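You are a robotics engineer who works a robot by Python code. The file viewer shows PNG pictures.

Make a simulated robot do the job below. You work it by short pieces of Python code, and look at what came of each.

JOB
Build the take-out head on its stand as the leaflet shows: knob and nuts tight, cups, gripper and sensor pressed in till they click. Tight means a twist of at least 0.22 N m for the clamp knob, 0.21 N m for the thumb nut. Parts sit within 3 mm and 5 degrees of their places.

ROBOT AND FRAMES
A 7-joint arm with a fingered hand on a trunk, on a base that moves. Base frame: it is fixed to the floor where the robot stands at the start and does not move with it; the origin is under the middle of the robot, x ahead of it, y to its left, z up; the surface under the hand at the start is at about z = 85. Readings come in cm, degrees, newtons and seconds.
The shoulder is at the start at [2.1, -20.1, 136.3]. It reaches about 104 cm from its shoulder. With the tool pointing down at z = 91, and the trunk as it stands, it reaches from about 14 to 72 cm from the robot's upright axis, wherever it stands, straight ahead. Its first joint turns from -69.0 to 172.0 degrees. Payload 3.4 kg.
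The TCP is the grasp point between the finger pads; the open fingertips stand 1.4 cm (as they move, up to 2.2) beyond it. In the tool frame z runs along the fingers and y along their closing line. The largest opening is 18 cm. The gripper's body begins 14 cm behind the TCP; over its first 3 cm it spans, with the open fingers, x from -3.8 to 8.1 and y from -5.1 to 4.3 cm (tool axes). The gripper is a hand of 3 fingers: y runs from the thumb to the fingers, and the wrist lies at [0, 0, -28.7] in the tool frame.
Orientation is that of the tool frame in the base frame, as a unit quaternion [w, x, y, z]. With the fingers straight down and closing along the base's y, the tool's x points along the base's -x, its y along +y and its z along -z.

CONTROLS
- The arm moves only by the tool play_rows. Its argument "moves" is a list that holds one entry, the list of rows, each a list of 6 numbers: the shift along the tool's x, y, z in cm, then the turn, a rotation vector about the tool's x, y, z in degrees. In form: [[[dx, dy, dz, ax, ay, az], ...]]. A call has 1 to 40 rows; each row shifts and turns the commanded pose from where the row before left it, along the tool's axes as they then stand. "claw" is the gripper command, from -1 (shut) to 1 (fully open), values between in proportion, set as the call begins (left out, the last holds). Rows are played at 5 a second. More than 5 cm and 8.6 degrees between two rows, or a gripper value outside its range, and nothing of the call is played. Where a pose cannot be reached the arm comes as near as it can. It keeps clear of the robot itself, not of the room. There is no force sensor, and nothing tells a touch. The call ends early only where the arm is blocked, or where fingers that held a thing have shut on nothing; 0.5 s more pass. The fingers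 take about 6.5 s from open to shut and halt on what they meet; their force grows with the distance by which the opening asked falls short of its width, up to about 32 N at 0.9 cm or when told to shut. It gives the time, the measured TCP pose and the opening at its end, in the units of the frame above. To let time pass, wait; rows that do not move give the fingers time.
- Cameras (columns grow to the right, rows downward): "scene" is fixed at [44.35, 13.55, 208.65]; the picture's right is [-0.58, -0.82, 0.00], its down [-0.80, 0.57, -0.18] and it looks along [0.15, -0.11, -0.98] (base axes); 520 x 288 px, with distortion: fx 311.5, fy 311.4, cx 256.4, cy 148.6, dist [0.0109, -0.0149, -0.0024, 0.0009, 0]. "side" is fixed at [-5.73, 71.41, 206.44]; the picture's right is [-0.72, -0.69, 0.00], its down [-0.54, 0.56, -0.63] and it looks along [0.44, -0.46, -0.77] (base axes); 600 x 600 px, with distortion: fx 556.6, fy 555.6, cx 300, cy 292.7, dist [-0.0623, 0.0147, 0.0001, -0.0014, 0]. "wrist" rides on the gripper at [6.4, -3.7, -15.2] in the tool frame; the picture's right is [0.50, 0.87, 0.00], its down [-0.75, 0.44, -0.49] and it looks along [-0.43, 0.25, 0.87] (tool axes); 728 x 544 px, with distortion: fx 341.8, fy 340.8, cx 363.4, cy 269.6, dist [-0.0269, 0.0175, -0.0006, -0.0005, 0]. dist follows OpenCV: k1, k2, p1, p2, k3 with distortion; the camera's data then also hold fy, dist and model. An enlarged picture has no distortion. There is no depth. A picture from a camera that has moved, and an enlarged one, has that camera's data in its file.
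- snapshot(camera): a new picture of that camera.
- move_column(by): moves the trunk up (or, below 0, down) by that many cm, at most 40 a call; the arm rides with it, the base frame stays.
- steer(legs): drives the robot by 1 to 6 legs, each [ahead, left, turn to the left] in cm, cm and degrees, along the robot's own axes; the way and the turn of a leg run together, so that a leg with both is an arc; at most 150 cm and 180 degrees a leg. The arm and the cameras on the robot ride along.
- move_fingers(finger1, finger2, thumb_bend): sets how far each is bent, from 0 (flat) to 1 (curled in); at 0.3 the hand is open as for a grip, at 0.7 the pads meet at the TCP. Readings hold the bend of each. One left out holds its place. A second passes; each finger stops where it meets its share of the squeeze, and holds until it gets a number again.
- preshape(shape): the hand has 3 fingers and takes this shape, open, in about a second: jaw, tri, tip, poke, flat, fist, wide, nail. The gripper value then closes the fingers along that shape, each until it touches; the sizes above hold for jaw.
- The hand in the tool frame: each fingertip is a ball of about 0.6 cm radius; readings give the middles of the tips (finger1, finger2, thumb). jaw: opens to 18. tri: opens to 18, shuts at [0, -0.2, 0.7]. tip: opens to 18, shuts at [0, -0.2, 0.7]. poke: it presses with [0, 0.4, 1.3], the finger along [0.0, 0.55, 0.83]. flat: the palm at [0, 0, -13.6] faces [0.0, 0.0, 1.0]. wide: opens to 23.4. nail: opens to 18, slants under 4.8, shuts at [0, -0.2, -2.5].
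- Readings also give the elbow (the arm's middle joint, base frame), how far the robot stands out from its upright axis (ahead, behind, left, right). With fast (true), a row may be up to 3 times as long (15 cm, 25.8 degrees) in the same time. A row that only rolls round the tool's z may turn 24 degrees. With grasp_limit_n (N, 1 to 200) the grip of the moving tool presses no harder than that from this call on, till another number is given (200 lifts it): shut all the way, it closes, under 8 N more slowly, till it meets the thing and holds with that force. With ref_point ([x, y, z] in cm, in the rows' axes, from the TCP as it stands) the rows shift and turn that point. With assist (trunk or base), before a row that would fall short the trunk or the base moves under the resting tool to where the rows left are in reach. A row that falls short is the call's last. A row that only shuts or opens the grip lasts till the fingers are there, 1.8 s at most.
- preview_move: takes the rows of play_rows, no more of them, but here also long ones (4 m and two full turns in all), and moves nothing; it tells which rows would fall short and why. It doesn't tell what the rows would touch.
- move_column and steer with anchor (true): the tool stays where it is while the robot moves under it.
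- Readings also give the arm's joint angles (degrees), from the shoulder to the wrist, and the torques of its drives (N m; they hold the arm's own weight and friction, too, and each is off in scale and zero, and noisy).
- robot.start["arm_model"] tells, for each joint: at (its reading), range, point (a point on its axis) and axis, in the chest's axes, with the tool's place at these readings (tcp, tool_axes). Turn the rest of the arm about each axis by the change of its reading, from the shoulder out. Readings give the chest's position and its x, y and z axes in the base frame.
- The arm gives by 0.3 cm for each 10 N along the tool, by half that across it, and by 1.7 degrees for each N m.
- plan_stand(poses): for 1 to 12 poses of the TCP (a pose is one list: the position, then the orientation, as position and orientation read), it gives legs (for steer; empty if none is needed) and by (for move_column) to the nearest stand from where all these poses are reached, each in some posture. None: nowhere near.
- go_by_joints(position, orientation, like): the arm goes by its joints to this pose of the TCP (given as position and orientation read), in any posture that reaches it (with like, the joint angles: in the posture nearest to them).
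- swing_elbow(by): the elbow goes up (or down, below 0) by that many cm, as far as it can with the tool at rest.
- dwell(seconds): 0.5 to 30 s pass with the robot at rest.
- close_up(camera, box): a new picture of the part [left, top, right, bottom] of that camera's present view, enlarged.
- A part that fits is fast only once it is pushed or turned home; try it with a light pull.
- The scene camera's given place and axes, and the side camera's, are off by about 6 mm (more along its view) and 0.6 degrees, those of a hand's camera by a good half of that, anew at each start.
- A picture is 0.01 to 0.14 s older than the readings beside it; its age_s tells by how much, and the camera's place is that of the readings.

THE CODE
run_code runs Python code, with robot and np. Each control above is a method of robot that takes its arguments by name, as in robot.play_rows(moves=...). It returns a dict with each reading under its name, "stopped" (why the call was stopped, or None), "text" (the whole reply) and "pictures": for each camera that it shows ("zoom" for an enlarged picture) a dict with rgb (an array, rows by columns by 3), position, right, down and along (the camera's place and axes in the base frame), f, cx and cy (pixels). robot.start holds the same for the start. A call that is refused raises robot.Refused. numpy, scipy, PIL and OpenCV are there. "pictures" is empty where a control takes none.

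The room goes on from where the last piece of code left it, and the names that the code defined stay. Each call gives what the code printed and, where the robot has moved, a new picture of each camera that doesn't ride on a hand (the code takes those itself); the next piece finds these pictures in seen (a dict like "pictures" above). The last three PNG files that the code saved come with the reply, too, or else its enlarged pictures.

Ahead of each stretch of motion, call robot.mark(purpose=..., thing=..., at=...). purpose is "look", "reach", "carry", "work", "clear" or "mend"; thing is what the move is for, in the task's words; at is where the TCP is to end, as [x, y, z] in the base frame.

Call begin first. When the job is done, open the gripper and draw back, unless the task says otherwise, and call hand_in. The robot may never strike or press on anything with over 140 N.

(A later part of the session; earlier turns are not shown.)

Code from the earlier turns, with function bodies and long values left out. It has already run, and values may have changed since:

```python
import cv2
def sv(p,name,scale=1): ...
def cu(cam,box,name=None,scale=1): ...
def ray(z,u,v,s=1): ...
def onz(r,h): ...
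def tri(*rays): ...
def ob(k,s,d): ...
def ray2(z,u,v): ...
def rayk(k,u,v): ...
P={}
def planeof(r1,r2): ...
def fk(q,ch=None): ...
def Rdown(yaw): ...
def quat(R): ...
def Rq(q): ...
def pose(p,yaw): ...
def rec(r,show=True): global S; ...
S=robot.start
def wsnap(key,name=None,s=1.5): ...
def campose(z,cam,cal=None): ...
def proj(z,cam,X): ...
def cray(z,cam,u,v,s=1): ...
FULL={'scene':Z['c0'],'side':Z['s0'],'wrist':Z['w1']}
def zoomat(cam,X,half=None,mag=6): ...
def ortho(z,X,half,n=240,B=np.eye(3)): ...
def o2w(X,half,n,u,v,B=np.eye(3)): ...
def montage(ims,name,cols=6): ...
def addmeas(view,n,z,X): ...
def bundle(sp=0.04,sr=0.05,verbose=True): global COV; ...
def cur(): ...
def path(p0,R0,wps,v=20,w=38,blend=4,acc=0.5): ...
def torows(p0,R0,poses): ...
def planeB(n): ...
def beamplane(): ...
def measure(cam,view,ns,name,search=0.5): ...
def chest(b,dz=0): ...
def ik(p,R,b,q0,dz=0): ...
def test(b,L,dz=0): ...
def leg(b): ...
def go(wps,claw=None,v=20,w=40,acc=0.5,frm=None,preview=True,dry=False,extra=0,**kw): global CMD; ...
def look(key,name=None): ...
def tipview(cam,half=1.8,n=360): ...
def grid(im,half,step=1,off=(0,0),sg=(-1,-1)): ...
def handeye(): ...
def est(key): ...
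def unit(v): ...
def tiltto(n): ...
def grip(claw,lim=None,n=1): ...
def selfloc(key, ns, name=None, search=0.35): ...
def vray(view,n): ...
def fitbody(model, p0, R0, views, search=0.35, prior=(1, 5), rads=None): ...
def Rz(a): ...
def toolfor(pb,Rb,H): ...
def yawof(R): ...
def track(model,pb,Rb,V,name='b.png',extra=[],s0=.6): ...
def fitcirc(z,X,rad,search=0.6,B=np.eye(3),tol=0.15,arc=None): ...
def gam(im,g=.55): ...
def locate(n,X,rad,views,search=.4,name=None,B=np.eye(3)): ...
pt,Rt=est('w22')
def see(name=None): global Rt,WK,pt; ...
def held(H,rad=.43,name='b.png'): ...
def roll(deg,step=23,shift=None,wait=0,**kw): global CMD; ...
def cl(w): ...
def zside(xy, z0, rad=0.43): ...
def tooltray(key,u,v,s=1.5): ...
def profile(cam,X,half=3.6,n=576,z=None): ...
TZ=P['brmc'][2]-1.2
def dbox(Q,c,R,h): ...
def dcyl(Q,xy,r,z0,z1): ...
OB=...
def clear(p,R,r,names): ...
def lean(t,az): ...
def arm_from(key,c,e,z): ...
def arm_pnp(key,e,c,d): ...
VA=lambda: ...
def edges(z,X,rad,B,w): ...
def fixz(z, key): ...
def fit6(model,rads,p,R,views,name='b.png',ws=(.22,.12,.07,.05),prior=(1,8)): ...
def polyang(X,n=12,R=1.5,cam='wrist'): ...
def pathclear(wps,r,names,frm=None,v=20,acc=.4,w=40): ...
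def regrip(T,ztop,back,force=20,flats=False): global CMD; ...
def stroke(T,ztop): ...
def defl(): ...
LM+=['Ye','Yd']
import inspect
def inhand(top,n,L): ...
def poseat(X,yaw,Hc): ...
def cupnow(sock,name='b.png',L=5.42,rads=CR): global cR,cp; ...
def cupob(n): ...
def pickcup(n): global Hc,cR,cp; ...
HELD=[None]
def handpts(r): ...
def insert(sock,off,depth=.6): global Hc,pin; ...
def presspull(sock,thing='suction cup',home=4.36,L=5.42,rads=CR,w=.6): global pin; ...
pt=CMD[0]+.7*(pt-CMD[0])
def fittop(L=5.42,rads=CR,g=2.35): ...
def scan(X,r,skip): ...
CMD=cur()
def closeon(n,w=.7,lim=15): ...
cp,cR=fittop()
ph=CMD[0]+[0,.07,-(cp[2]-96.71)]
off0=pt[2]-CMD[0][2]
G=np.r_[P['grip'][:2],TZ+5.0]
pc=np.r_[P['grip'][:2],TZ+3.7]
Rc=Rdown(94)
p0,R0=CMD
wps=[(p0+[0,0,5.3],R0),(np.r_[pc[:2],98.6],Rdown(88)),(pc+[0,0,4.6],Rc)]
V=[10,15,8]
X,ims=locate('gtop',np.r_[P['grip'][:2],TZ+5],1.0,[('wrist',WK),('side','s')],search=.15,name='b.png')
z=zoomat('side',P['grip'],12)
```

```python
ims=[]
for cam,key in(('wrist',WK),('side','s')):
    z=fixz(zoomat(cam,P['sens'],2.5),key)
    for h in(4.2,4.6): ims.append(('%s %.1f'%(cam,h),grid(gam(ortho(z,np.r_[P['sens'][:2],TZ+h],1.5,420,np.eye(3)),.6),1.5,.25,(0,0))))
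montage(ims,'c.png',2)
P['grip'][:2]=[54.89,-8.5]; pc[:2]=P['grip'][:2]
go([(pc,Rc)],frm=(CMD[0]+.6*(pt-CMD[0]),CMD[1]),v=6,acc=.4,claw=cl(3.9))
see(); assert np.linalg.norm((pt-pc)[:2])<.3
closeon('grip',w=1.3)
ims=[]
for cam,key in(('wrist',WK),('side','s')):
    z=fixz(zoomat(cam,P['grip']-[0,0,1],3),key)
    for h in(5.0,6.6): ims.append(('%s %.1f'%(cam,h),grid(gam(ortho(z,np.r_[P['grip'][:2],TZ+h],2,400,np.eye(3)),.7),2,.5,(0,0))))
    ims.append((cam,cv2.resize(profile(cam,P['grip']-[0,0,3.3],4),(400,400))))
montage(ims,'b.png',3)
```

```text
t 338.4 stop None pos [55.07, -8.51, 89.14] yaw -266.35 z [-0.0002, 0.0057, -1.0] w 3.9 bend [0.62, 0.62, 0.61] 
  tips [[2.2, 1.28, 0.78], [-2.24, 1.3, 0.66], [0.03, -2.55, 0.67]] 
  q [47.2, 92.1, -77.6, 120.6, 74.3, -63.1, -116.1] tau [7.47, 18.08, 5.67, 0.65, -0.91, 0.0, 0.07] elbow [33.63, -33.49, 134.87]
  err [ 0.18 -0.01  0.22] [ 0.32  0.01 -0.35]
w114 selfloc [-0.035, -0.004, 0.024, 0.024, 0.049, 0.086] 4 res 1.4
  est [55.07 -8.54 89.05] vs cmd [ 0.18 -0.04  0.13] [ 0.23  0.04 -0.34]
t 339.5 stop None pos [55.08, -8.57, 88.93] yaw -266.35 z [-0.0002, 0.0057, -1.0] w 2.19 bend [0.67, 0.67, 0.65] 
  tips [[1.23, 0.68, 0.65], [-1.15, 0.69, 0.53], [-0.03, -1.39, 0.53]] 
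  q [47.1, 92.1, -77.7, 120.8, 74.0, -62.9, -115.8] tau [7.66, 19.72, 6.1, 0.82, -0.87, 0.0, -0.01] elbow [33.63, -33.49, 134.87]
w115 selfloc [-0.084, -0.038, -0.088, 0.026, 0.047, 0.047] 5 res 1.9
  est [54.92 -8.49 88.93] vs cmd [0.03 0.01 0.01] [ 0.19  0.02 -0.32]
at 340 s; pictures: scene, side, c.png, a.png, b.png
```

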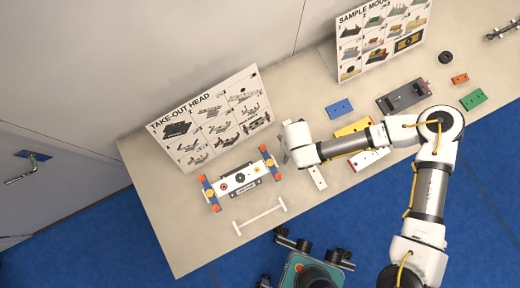

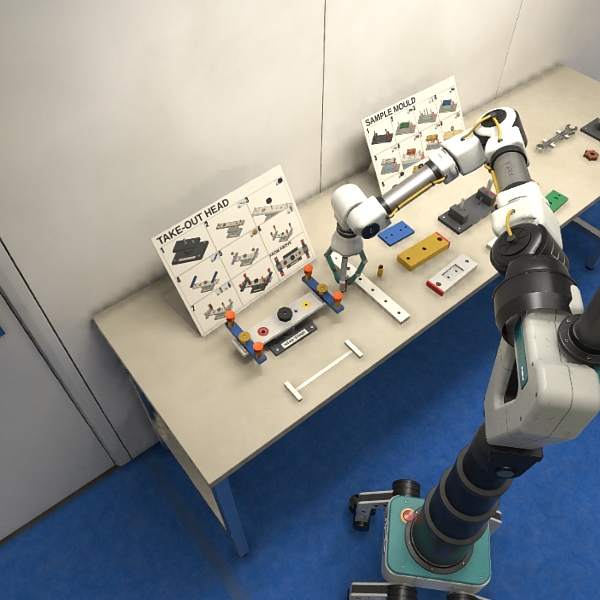

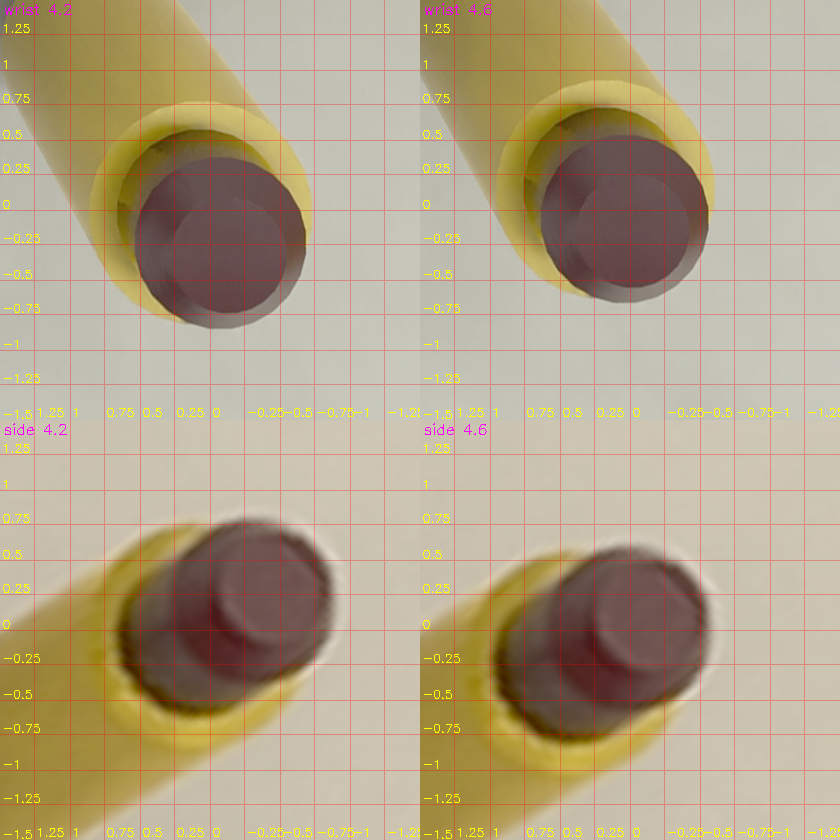

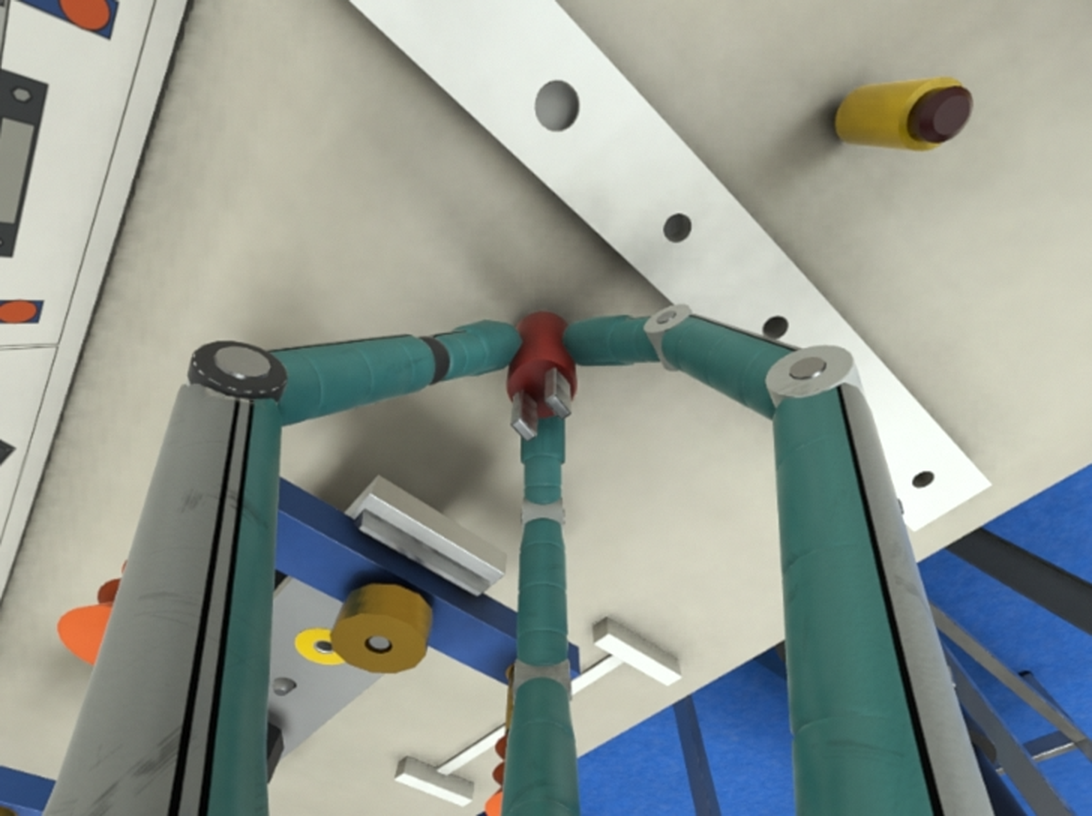

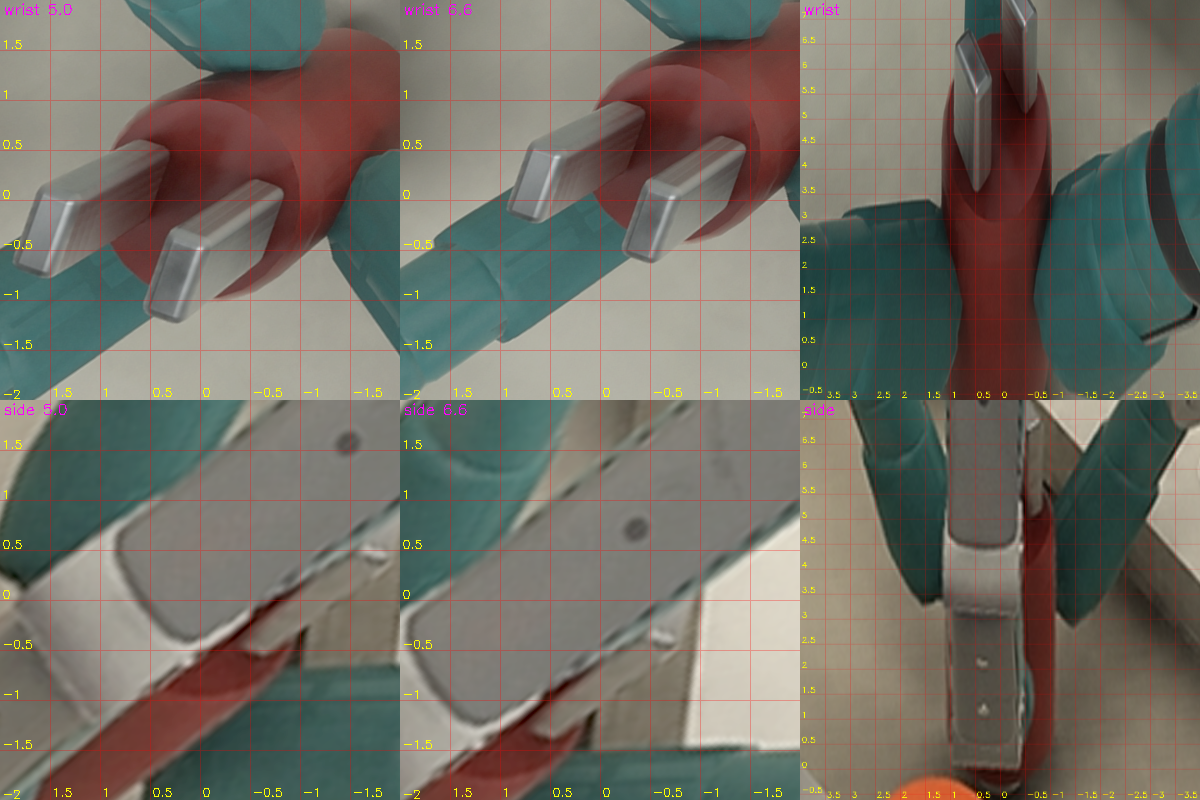

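```python
P['sens'][:2]=[50.80,-19.99]
HELD[0]=1.1
Hc=(Rt.T@(np.array([54.89,-8.5,TZ+.02])-pt),Rt.T@np.array([0,0,1.]))
R2=Rz(-77.8)@Rt; p2=P['Bred']+[0,0,.6]-R2@Hc[0]
wps=[(np.r_[pt[:2],100.2],Rt),(np.r_[p2[:2]+[-.2,-1.5],99.6],R2),(p2+[0,0,2],R2),(p2,R2)]
V=[12,18,10,5]
assert pathclear(wps,1.4,[n for n in OB if n!='grip'],v=V,acc=.45)>.4
robot.mark(purpose='carry',thing='gripper',at=[float(x) for x in p2-[0,0,1.6]])
go(wps,frm=(pt,Rt),v=V,acc=.45)
LM.remove('Bred')
see('a.png')
def gview(sock='Bred'):
    tip=pt+Rt@Hc[0]; print('tip-sock',tip-P[sock]); ims=[]
    for cam,key in(('wrist',WK),('side','s')):
        z=fixz(zoomat(cam,tip+[0,0,3],3.6),key)
        ims.append((cam+' ring',grid(gam(ortho(z,P[sock],2,480,np.eye(3)),.7),2,.5,(0,0))))
        ims.append((cam+' jaws',grid(gam(ortho(z,np.r_[P[sock][:2],tip[2]+6.6],2,480,Rz(-7.6)),.7),2,.5,(0,0))))
        ims.append((cam,gam(profile(cam,P[sock]+[0,0,2],4,480,z),.7)))
    montage(ims,'b.png',3)
gview()
```

```text
clear {'beam': 0.07, 'knob': 2.5, 'sB': 2.31, 'armY': 2.97, 'nutY': 2.09, 'nutR': 2.17, 'rack': 2.52, 'cup2': 2.25}
Traceback (most recent call last):
  File "code118", line 7, in <module>
    assert pathclear(wps,1.4,[n for n in OB if n!='grip'],v=V,acc=.45)>.4
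           ^^^^^^^^^^^^^^^^^^^^^^^^^^^^^^^^^^^^^^^^^^^^^^^^^^^^^^^^^^^^^^
AssertionError
at 340 s; pictures: none, as the robot has not moved
```

```python
d=OB['beam'](np.array([P['Bred']+[0,0,1]])); print('box top above face',1-d); assert 1-d[0]>.35
robot.mark(purpose='carry',thing='gripper',at=[float(x) for x in p2-[0,0,1.6]])
go(wps,frm=(pt,Rt),v=V,acc=.45)
LM.remove('Bred')
see('a.png')
def gview(sock='Bred'):
    tip=pt+Rt@Hc[0]; print('tip-sock',tip-P[sock]); ims=[]
    for cam,key in(('wrist',WK),('side','s')):
        z=fixz(zoomat(cam,tip+[0,0,3],3.6),key)
        ims.append((cam+' ring',grid(gam(ortho(z,P[sock],2,480,np.eye(3)),.7),2,.5,(0,0))))
        ims.append((cam+' jaws',grid(gam(ortho(z,np.r_[P[sock][:2],tip[2]+6.6],2,480,Rz(-7.6)),.7),2,.5,(0,0))))
        ims.append((cam,gam(profile(cam,P[sock]+[0,0,2],4,480,z),.7)))
    montage(ims,'b.png',3)
gview()
```

```text
box top above face [0.43]
t 343.9 stop None pos [57.91, 19.4, 95.48] yaw 15.87 z [0.0082, -0.0009, -1.0] w 2.19 bend [0.67, 0.67, 0.65] 
  tips [[1.23, 0.68, 0.65], [-1.15, 0.69, 0.53], [-0.03, -1.39, 0.53]] 
  q [58.7, 55.1, -68.0, 109.3, 71.4, -91.5, -20.2] tau [18.58, 9.5, 6.91, 1.86, -1.1, 0.08, 0.06] elbow [44.4, -14.97, 124.54]
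  err [ 0.01  0.   -0.02] [-0.11 -0.29 -0.01]
w116 selfloc [-0.098, -0.047, 0.041, 0.013, -0.045, -0.082] 3 res 1.6
  est [57.79 19.47 95.46] vs cmd [-0.11  0.07 -0.04] [-0.07 -0.22  0.13]
tip-sock [-0.1   0.07  0.56]
at 344 s; pictures: scene, side, a.png, b.png
```

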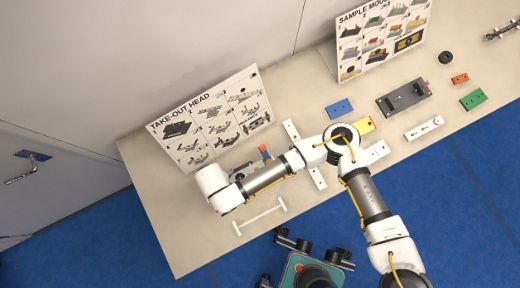

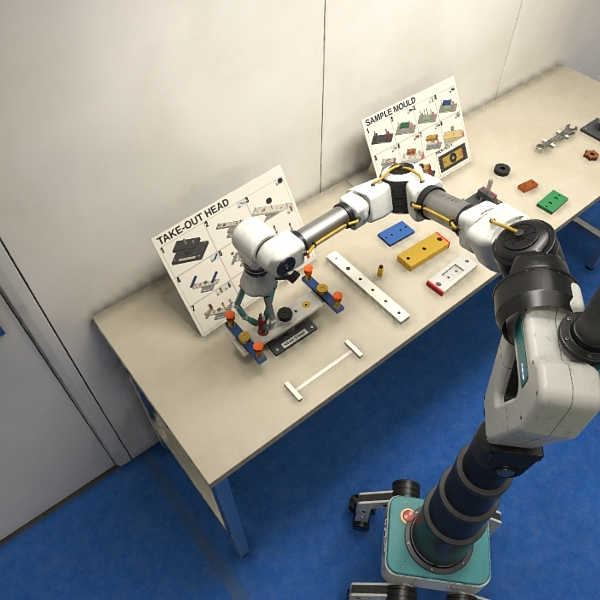

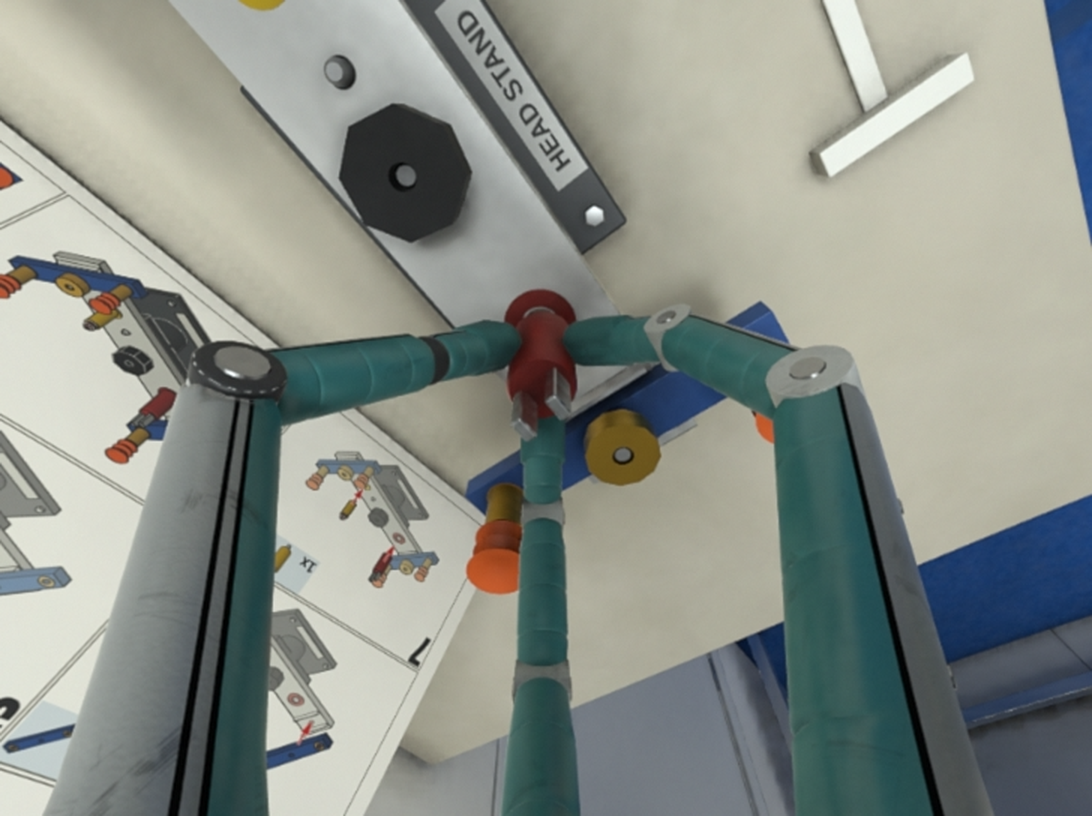

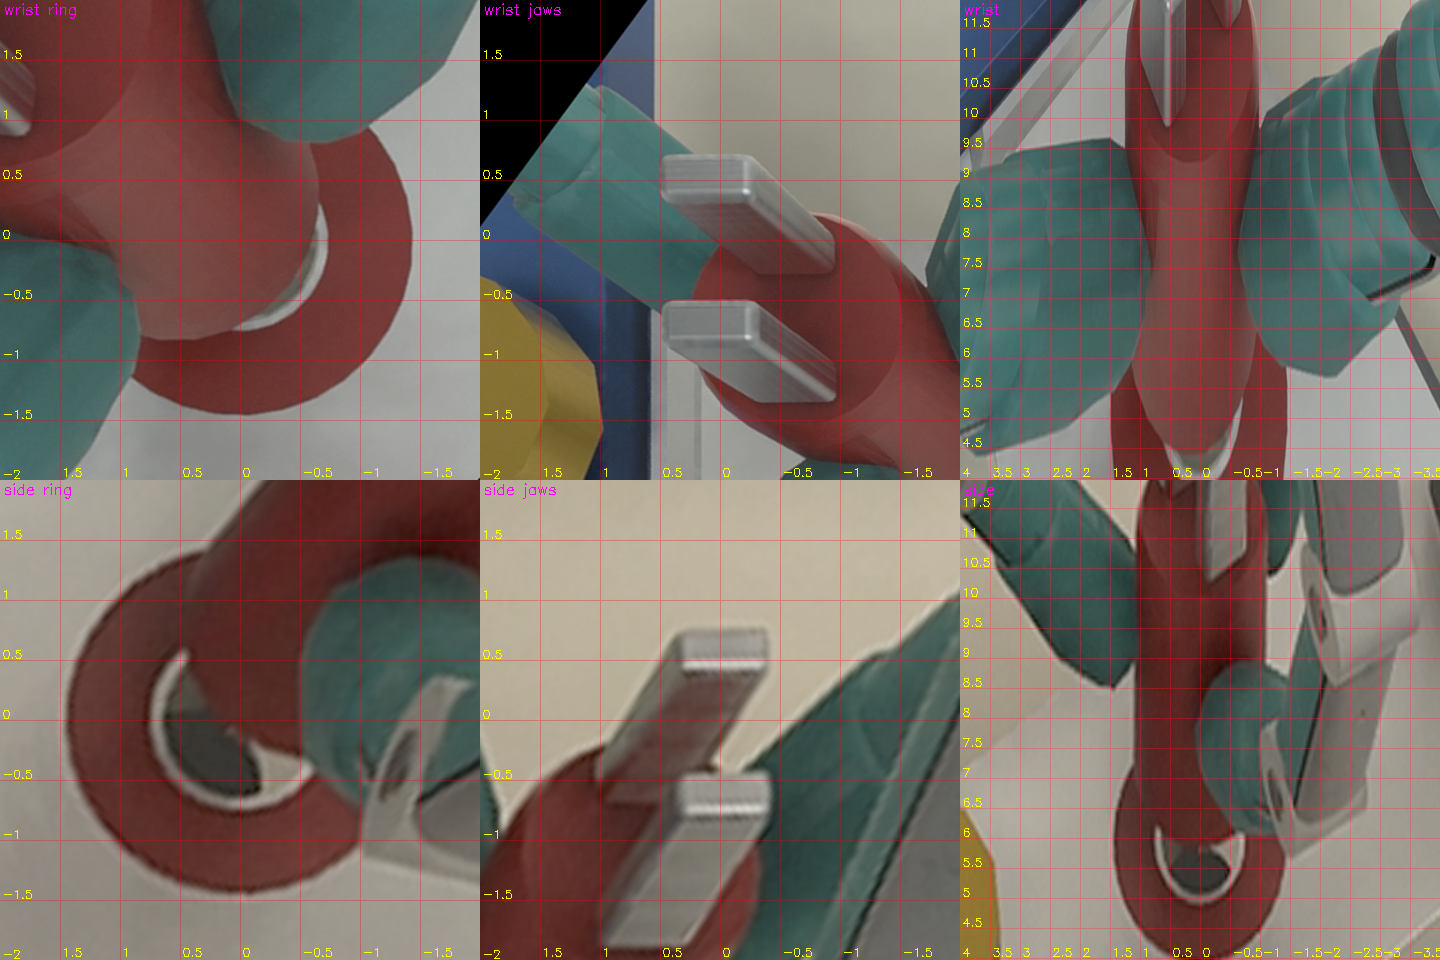

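```python
pin=pt-np.array([-.07,.055,.56])
go([(pin+[0,0,.3],Rt),(pin-[0,0,.6],Rt)],frm=(pt,Rt),v=1.5,acc=.2)
see(); gview()
```

```text
t 345.2 stop None pos [58.0, 19.27, 94.36] yaw 15.87 z [0.0102, -0.0006, -0.9999] w 2.19 bend [0.67, 0.67, 0.65] 
  tips [[1.23, 0.68, 0.65], [-1.15, 0.69, 0.53], [-0.03, -1.39, 0.53]] 
  q [57.7, 55.0, -68.5, 108.7, 70.4, -90.3, -20.6] tau [18.18, 8.7, 6.82, 1.42, -1.05, -0.01, 0.02] elbow [44.34, -14.66, 124.21]
  err [ 0.14 -0.14  0.06] [-0.03 -0.18 -0.14]
w117 selfloc [0.004, -0.151, 0.06, 0.033, -0.01, -0.089] 3 res 2.5
  est [57.87 19.33 94.3 ] vs cmd [ 0.01 -0.08 -0.  ] [-0.03 -0.08 -0.02]
tip-sock [-0.01 -0.07 -0.6 ]
at 345 s; pictures: scene, side, b.png
```

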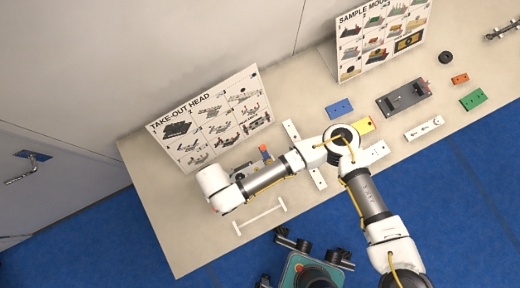

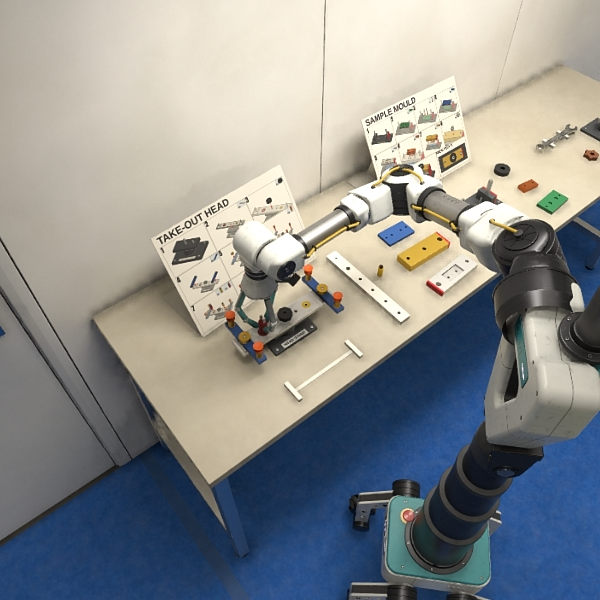

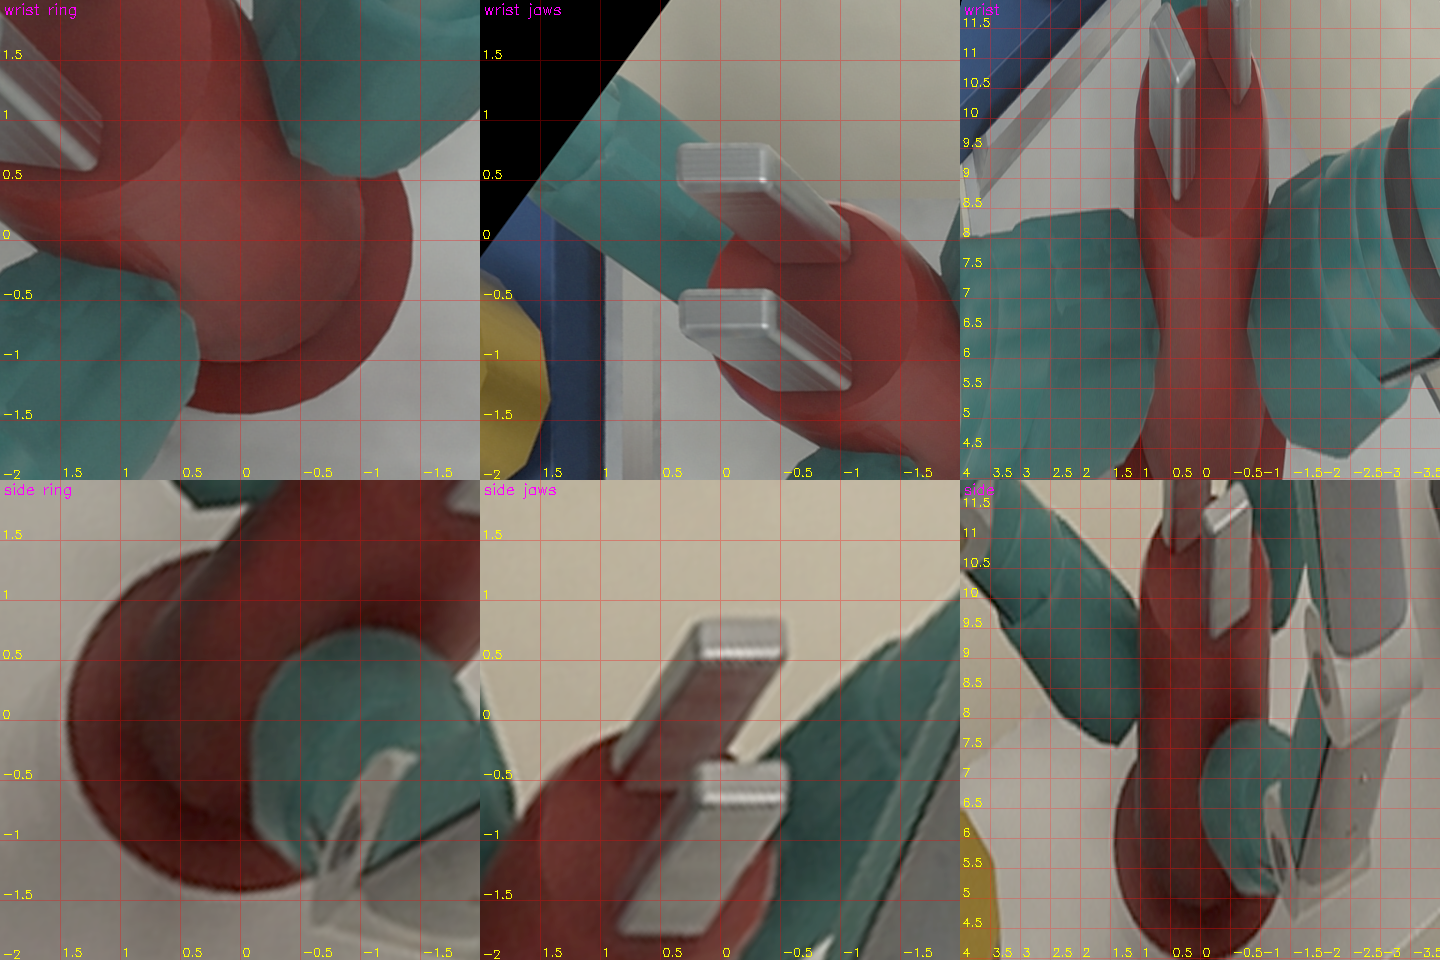

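```python
def sidepatch(X,half):
    z=zoomat('side',X,3); o,Rc=campose(z,'side'); h=unit(np.r_[(o-X)[:2],0]); B=np.array([[0,0,1.],np.cross(h,[0,0,1.]),h]).T
    return ortho(z,X,half,int(half*200),B).astype(np.float32)
def sideshift(T,X):
    m=cv2.matchTemplate(sidepatch(X,2.0),T,cv2.TM_CCOEFF_NORMED); v,u=np.unravel_index(m.argmax(),m.shape); c=(m.shape[0]-1)/2
    print('side: rise %.2f left %.2f score %.2f'%((c-v)/100,(c-u)/100,m.max())); return (c-v)/100
XT=P['Bred']+[0,0,6.2]; T=sidepatch(XT,.7); off0=pt[2]-CMD[0][2]; tau0=np.array(S['joint torques'])
pin=pin+[0,.05,0]
robot.mark(purpose='work',thing='gripper',at=[float(x) for x in pin-[0,0,1.0]])
go([(pin-[0,0,1.85],CMD[1])],v=1.2,acc=.2,claw=cl(1.2),grasp_limit_n=30)
see(); gview(); s1=sideshift(T,XT); print('deflection',pt[2]-CMD[0][2]-off0,np.array(S['joint torques'])-tau0)
```

```text
t 346.6 stop None pos [58.02, 19.48, 93.79] yaw 15.74 z [0.0082, -0.0009, -1.0] w 2.31 bend [0.67, 0.67, 0.65] 
  tips [[1.23, 0.78, 0.62], [-1.15, 0.69, 0.53], [-0.01, -1.23, 0.52]] 
  q [57.4, 54.6, -68.6, 107.7, 70.1, -89.9, -21.0] tau [11.64, 7.22, 3.62, 0.57, -0.08, 0.23, 0.01] elbow [44.44, -14.94, 124.01]
  err [0.16 0.02 0.74] [-0.05 -0.06 -0.27]
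w118 selfloc [0.054, -0.013, -0.072, 0.006, 0.014, -0.196] 3 res 3.3
  est [57.9  19.38 93.77] vs cmd [ 0.05 -0.08  0.72] [-0.15 -0.08 -0.12]
tip-sock [ 0.02 -0.03 -1.13]
side: rise -0.48 left 0.10 score 0.97
deflection 0.7228152220035184 [-6.54 -1.48 -3.2  -0.85  0.97  0.24 -0.01]
at 347 s; pictures: scene, side, b.png
```

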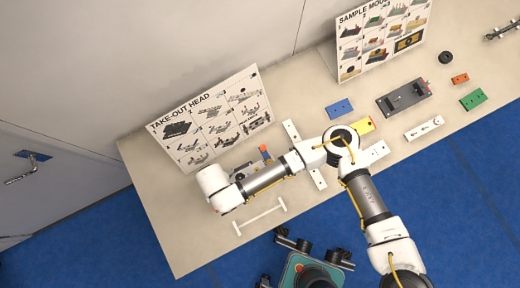

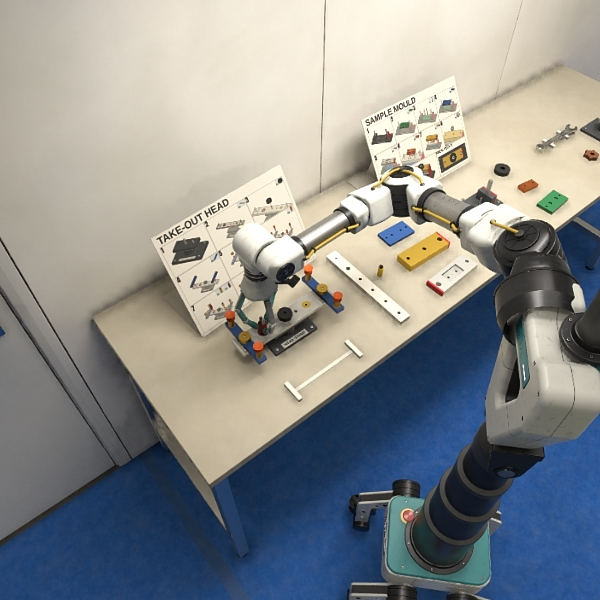

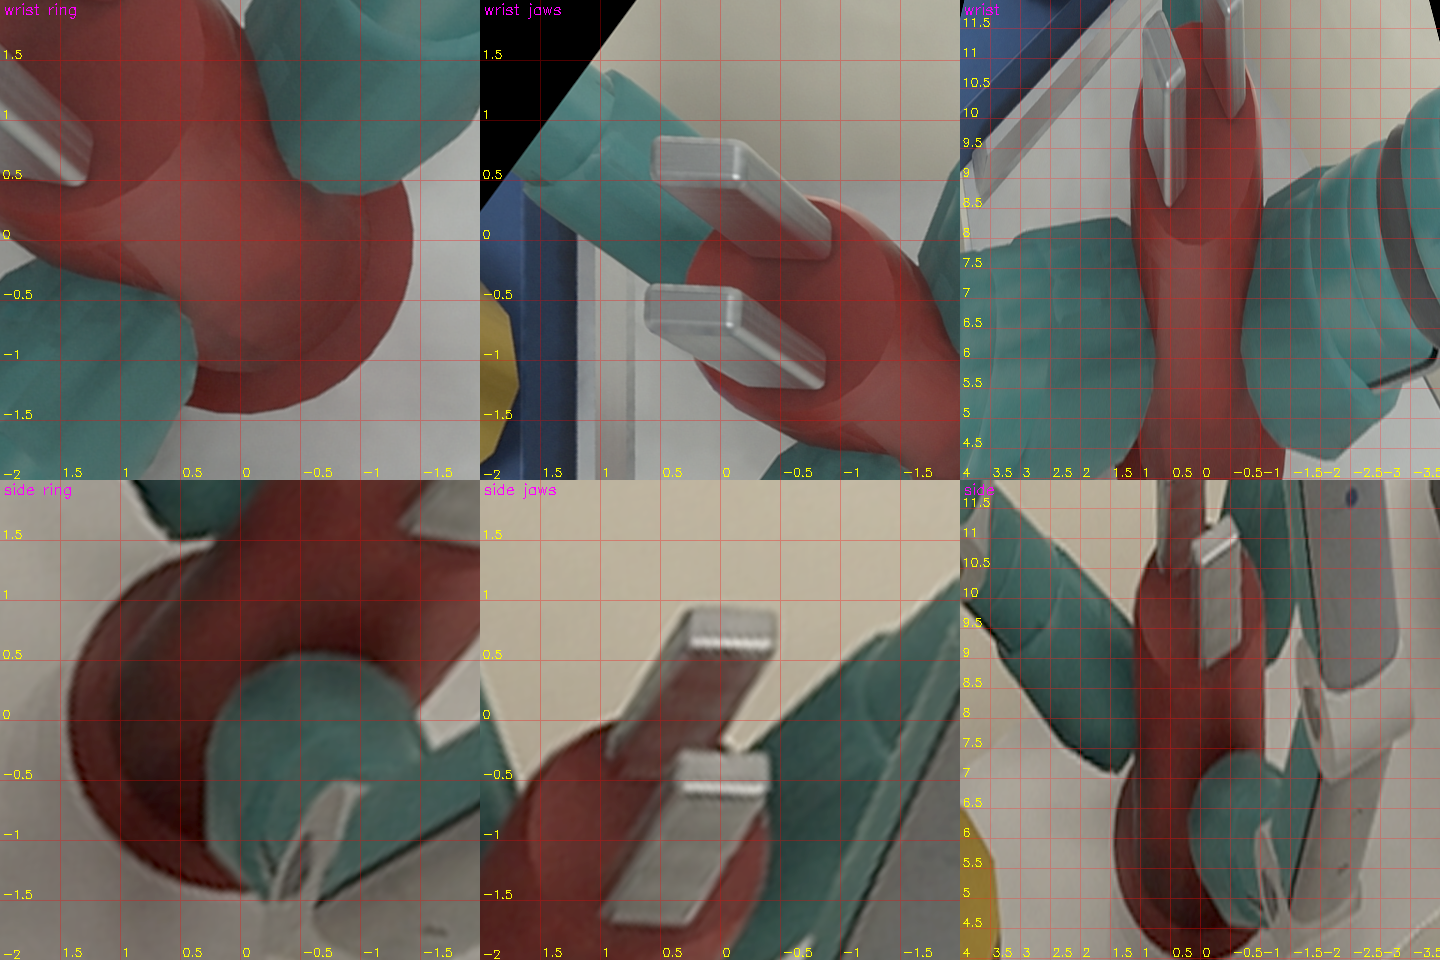

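```python
go([(pin-[0,0,.82],CMD[1])],v=1.2,acc=.4)
see(); gview(); s2=sideshift(T,XT); print('deflection',pt[2]-CMD[0][2]-off0,np.array(S['joint torques'])-tau0)
```

```text
t 348.3 stop None pos [57.9, 19.45, 93.91] yaw 15.87 z [0.0025, -0.0037, -1.0] w 2.3 bend [0.67, 0.67, 0.65] 
  tips [[1.23, 0.78, 0.62], [-1.15, 0.69, 0.53], [-0.01, -1.23, 0.52]] 
  q [57.5, 54.6, -68.5, 108.1, 70.4, -90.4, -20.7] tau [19.08, 9.49, 7.34, 2.57, -0.71, -0.1, 0.02] elbow [44.71, -14.5, 124.05]
  err [ 0.04 -0.01 -0.17] [-0.21  0.26 -0.14]
w119 selfloc [0.018, -0.039, -0.034, 0.014, -0.001, -0.154] 3 res 2.6
  est [57.89 19.4  93.87] vs cmd [ 0.03 -0.06 -0.21] [-0.36  0.21 -0.12]
tip-sock [-0.01 -0.03 -1.03]
side: rise -0.48 left 0.11 score 0.97
deflection -0.2078320225783301 [ 0.9   0.79  0.52  1.15  0.34 -0.09  0.  ]
at 348 s; pictures: scene, side, b.png
```

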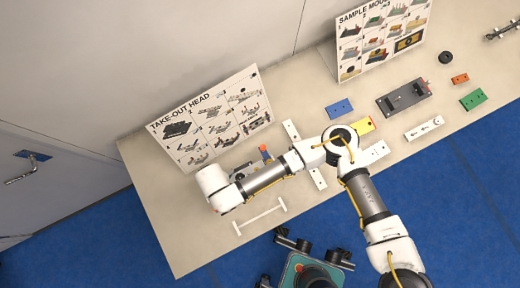

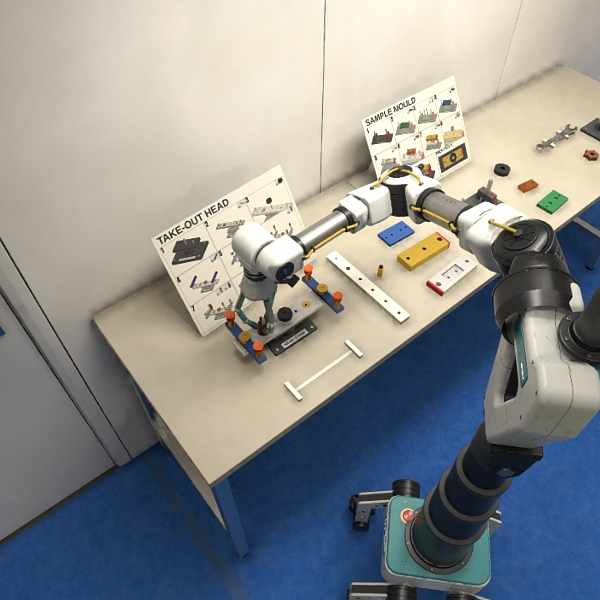

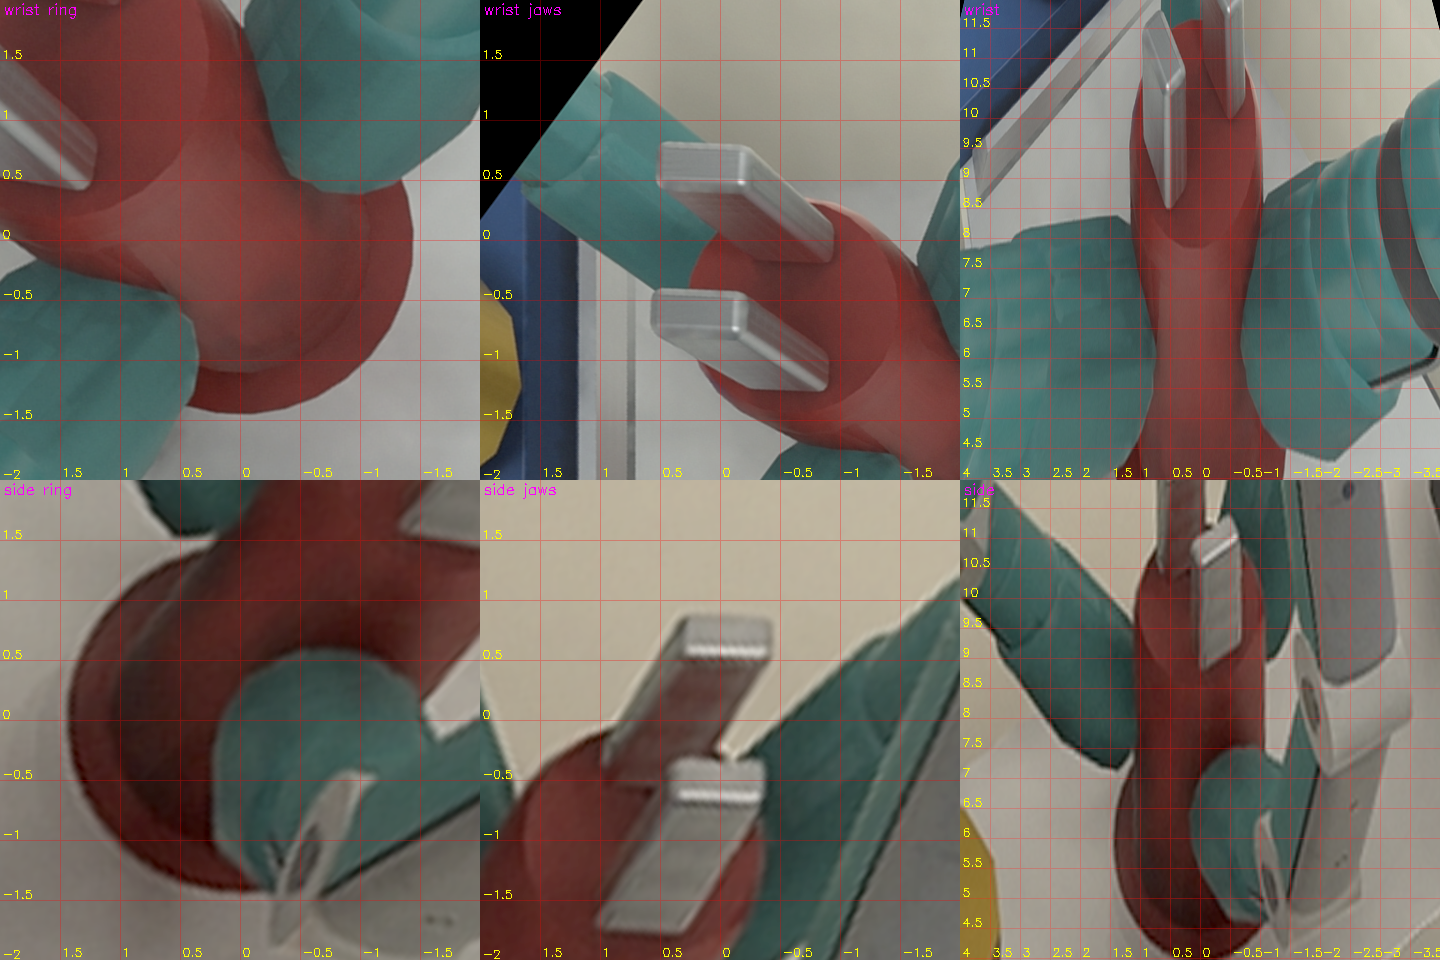

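```python
P['grip']=P['Bred']+[0,0,5.6]; HELD[0]=None
OB['grip']=lambda Q: dcyl(Q,P['grip'],1.12,91.2,96.85)
pc=np.r_[P['sens'][:2],TZ+3.4]; Rc=Rdown(32)
p0,R0=CMD
wps=[(p0+[0,0,6],R0),(np.array([53,-3,99.8]),Rdown(25)),(pc+[0,0,6],Rc),(pc+[0,0,3],Rc)]
V=[10,22,20,10]
assert pathclear(wps,2.5,list(OB),frm=CMD,v=V,acc=.4)>.5
go(wps,v=V,acc=.4,dry=True)
robot.mark(purpose='clear',thing='gripper',at=[float(x) for x in CMD[0]+[0,0,6]])
grip(cl(3.8),n=1)
robot.mark(purpose='reach',thing='sensor',at=[float(x) for x in pc])
go(wps,v=V,acc=.4)
see('a.png')
X,ims=locate('lens',np.r_[P['sens'][:2],TZ+4.55],.6,[('wrist',WK),('side','s')],search=.12,name='b.png'); print(P['sens'])
sideshift(T,XT)
z=zoomat('side',P['Bred'],10); sv(z,'c.png',1.3)
```

```text
clear {'beam': 1.21, 'knob': 1.74, 'sA': 2.26, 'armR': 1.81, 'nutR': 1.15, 'grip': 0.66, 'sens': 1.34, 'cup2': 1.22, 'cup3': 2.84, 'cup4': 1.84}
17 every row is in reach
fingertips at the last pose, as now bent (base frame): [[49.4, -20.0, 91.2], [51.5, -18.8, 91.2], [51.6, -21.1, 91.3]]
t 349.5 stop None pos [57.93, 19.48, 94.11] yaw 15.98 z [0.0048, -0.0054, -1.0] w 3.77 bend [0.62, 0.62, 0.62] 
  tips [[2.13, 1.29, 0.71], [-2.17, 1.33, 0.73], [0.02, -2.51, 0.72]] 
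  q [57.6, 54.5, -68.5, 108.1, 70.4, -90.6, -20.7] tau [18.6, 8.74, 6.78, 1.56, -0.94, 0.01, -0.07] elbow [45.0, -14.7, 124.15]
t 353.5 stop None pos [50.81, -20.02, 91.9] yaw 31.69 z [0.0005, -0.0019, -1.0] w 3.86 bend [0.62, 0.62, 0.61] 
  tips [[2.13, 1.29, 0.71], [-2.17, 1.32, 0.67], [0.04, -2.72, 0.64]] 
  q [42.8, 108.5, -81.4, 124.6, 79.0, -52.1, -65.4] tau [3.1, 20.93, 5.38, 0.04, -0.84, -0.06, 0.04] elbow [26.69, -36.96, 143.23]
  err [ 0.01 -0.03  0.28] [-0.11 -0.03 -0.31]
w120 selfloc [0.027, 0.004, 0.048, -0.013, -0.005, -0.046] 3 res 0.8
  est [ 50.79 -20.12  91.79] vs cmd [-0.01 -0.13  0.17] [-0.09  0.01 -0.18]
lens [ 50.8  -19.99  89.88] [0.004880171153255368, 0.004880171153249848]
[ 50.8  -19.99  89.85]
side: rise -0.40 left 0.09 score 0.77
at 353 s; pictures: scene, side, a.png, b.png, c.png
```

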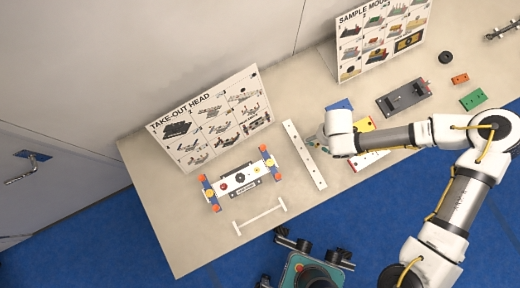

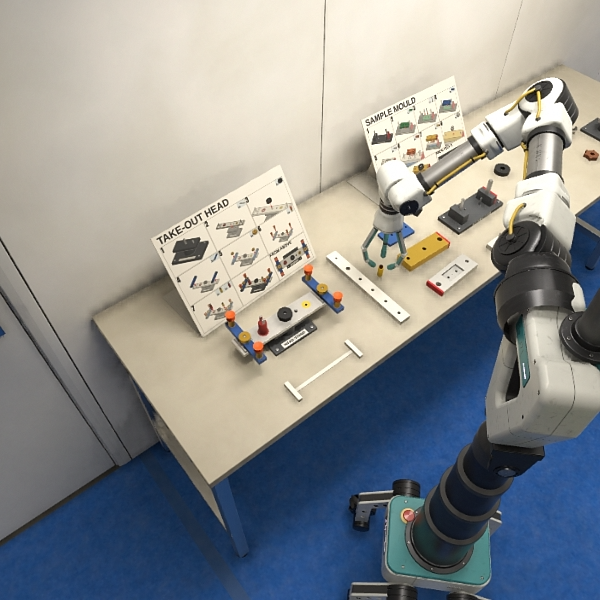

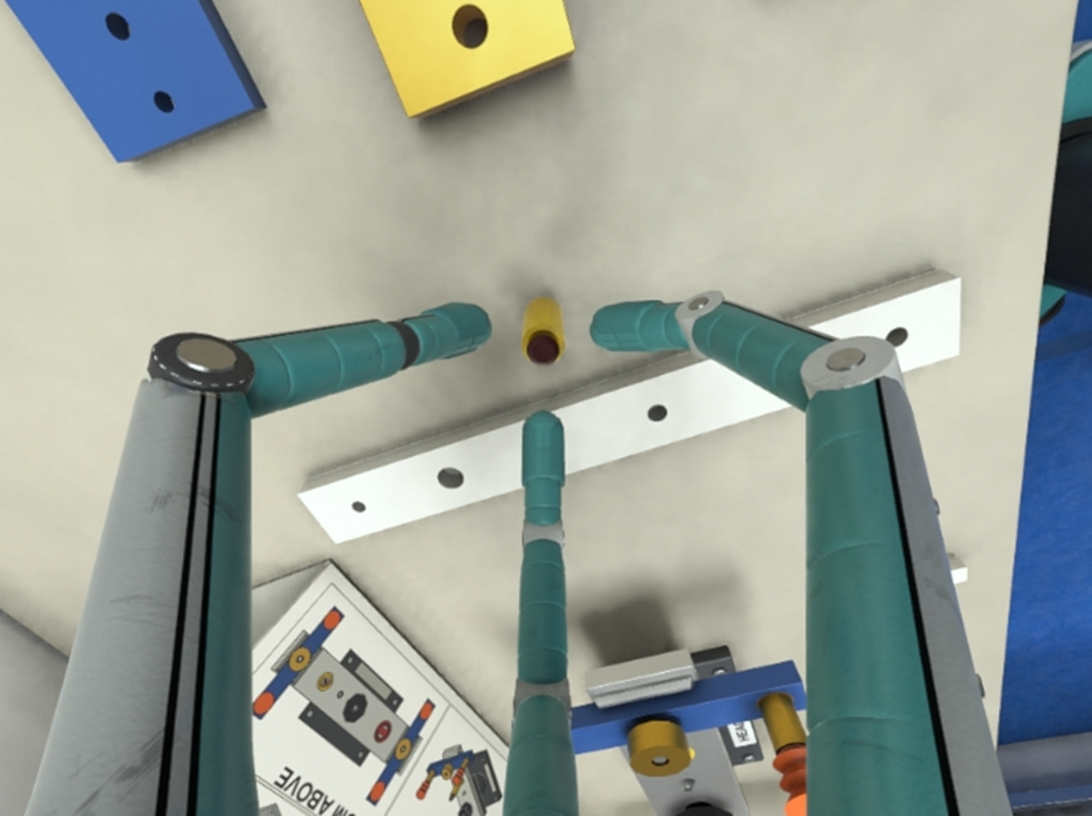

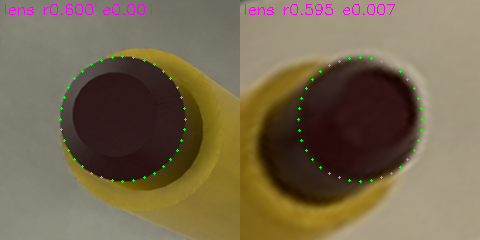

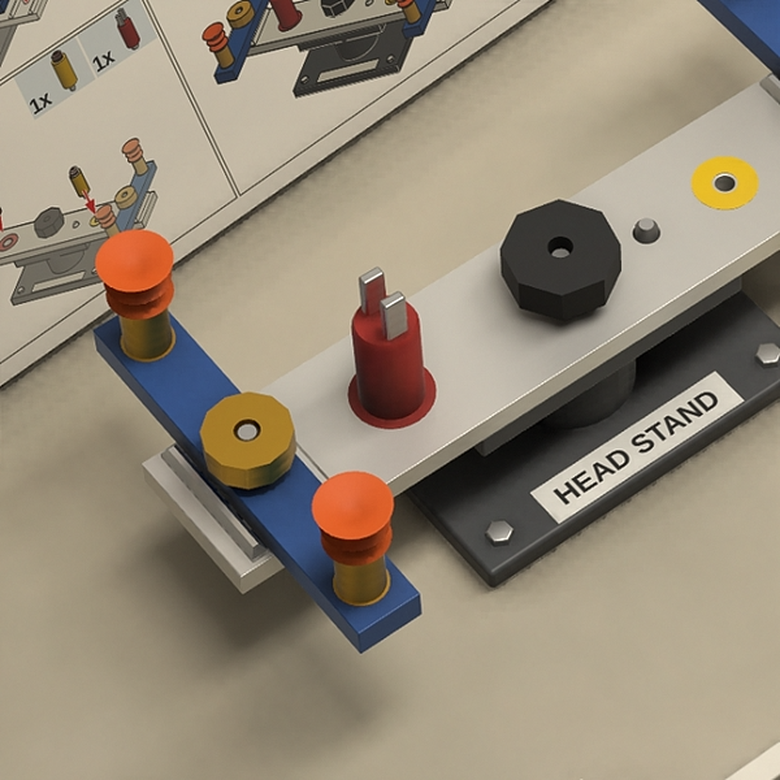

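```python
X,_=locate('_y',P['Byel'],1.15,[('side','s'),('scene','c')],search=.2); print(P['Byel'])
LM.append('lens')
go([(pc,Rc)],frm=(CMD[0]+.6*(pt-CMD[0]),CMD[1]),v=6,acc=.4,claw=cl(3.2))
see(); assert np.linalg.norm((pt-pc)[:2])<.3
closeon('lens',w=.7)
def sview(base):
    ims=[]
    X,i2=locate('_l',pt+Rt@HL,.6,[('wrist',WK),('side','s')],search=.2)
    for cam,key in(('wrist',WK),('side','s')):
        z=fixz(zoomat(cam,base+[0,0,2],3.3),key); ims.append((cam,gam(profile(cam,base+[0,0,2],3.5,490,z),.7)))
    montage(ims+[(t,cv2.resize(im,(490,490))) for t,im in i2],'b.png',2); return X
HL=Rt.T@(P['lens']-pt)
X=sview(np.r_[P['sens'][:2],TZ])
```

```text
rejected s _y 1.1579417849577915 0.008035513378764018
rejected s _y 1.158182835325572 0.008521429478221479
_y [55.98  5.57 91.22] one view
[56.03  5.55 91.22]
t 354.9 stop None pos [50.91, -19.97, 88.59] yaw 31.69 z [-0.0014, -0.0025, -1.0] w 3.26 bend [0.63, 0.63, 0.63] 
  tips [[1.92, 1.11, 0.69], [-1.98, 1.05, 0.7], [0.07, -2.28, 0.67]] 
  q [40.9, 105.3, -83.8, 122.3, 75.5, -48.8, -63.3] tau [3.32, 21.58, 5.1, 0.01, -0.79, 0.04, 0.04] elbow [28.33, -36.62, 141.83]
  err [ 0.11  0.02 -0.03] [-0.14  0.08 -0.31]
w121 selfloc [-0.064, 0.027, -0.138, -0.015, 0.045, -0.053] 4 res 2.3
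  est [ 50.78 -19.99  88.59] vs cmd [-0.02  0.   -0.03] [-0.15  0.03 -0.18]
t 356.3 stop None pos [50.92, -19.97, 88.6] yaw 31.69 z [0.0005, -0.0019, -1.0] w 1.26 bend [0.67, 0.67, 0.68] 
  tips [[1.07, 0.65, 0.72], [-1.09, 0.66, 0.66], [-0.1, -1.02, 0.58]] 
  q [41.0, 105.3, -83.8, 122.3, 75.4, -48.8, -63.2] tau [3.59, 21.88, 5.13, -0.04, -0.74, -0.02, -0.01] elbow [28.11, -36.58, 141.75]
w122 selfloc [-0.039, 0.021, -0.134, -0.018, -0.005, -0.039] 3 res 2.2
  est [ 50.78 -19.98  88.6 ] vs cmd [-0.02  0.01 -0.02] [-0.15 -0.05 -0.23]
rejected w122 _l 0.6708169090134527 0.014525659724014355
rejected s _l 0.6118279622951923 0.01442813904270951
rejected w122 _l 0.6636868297365465 0.017511340198412478
rejected s _l 0.6091968517054241 0.01610609445279647
_l [ 50.8  -19.99  89.88] NONE
at 356 s; pictures: scene, side, a.png, b.png
```

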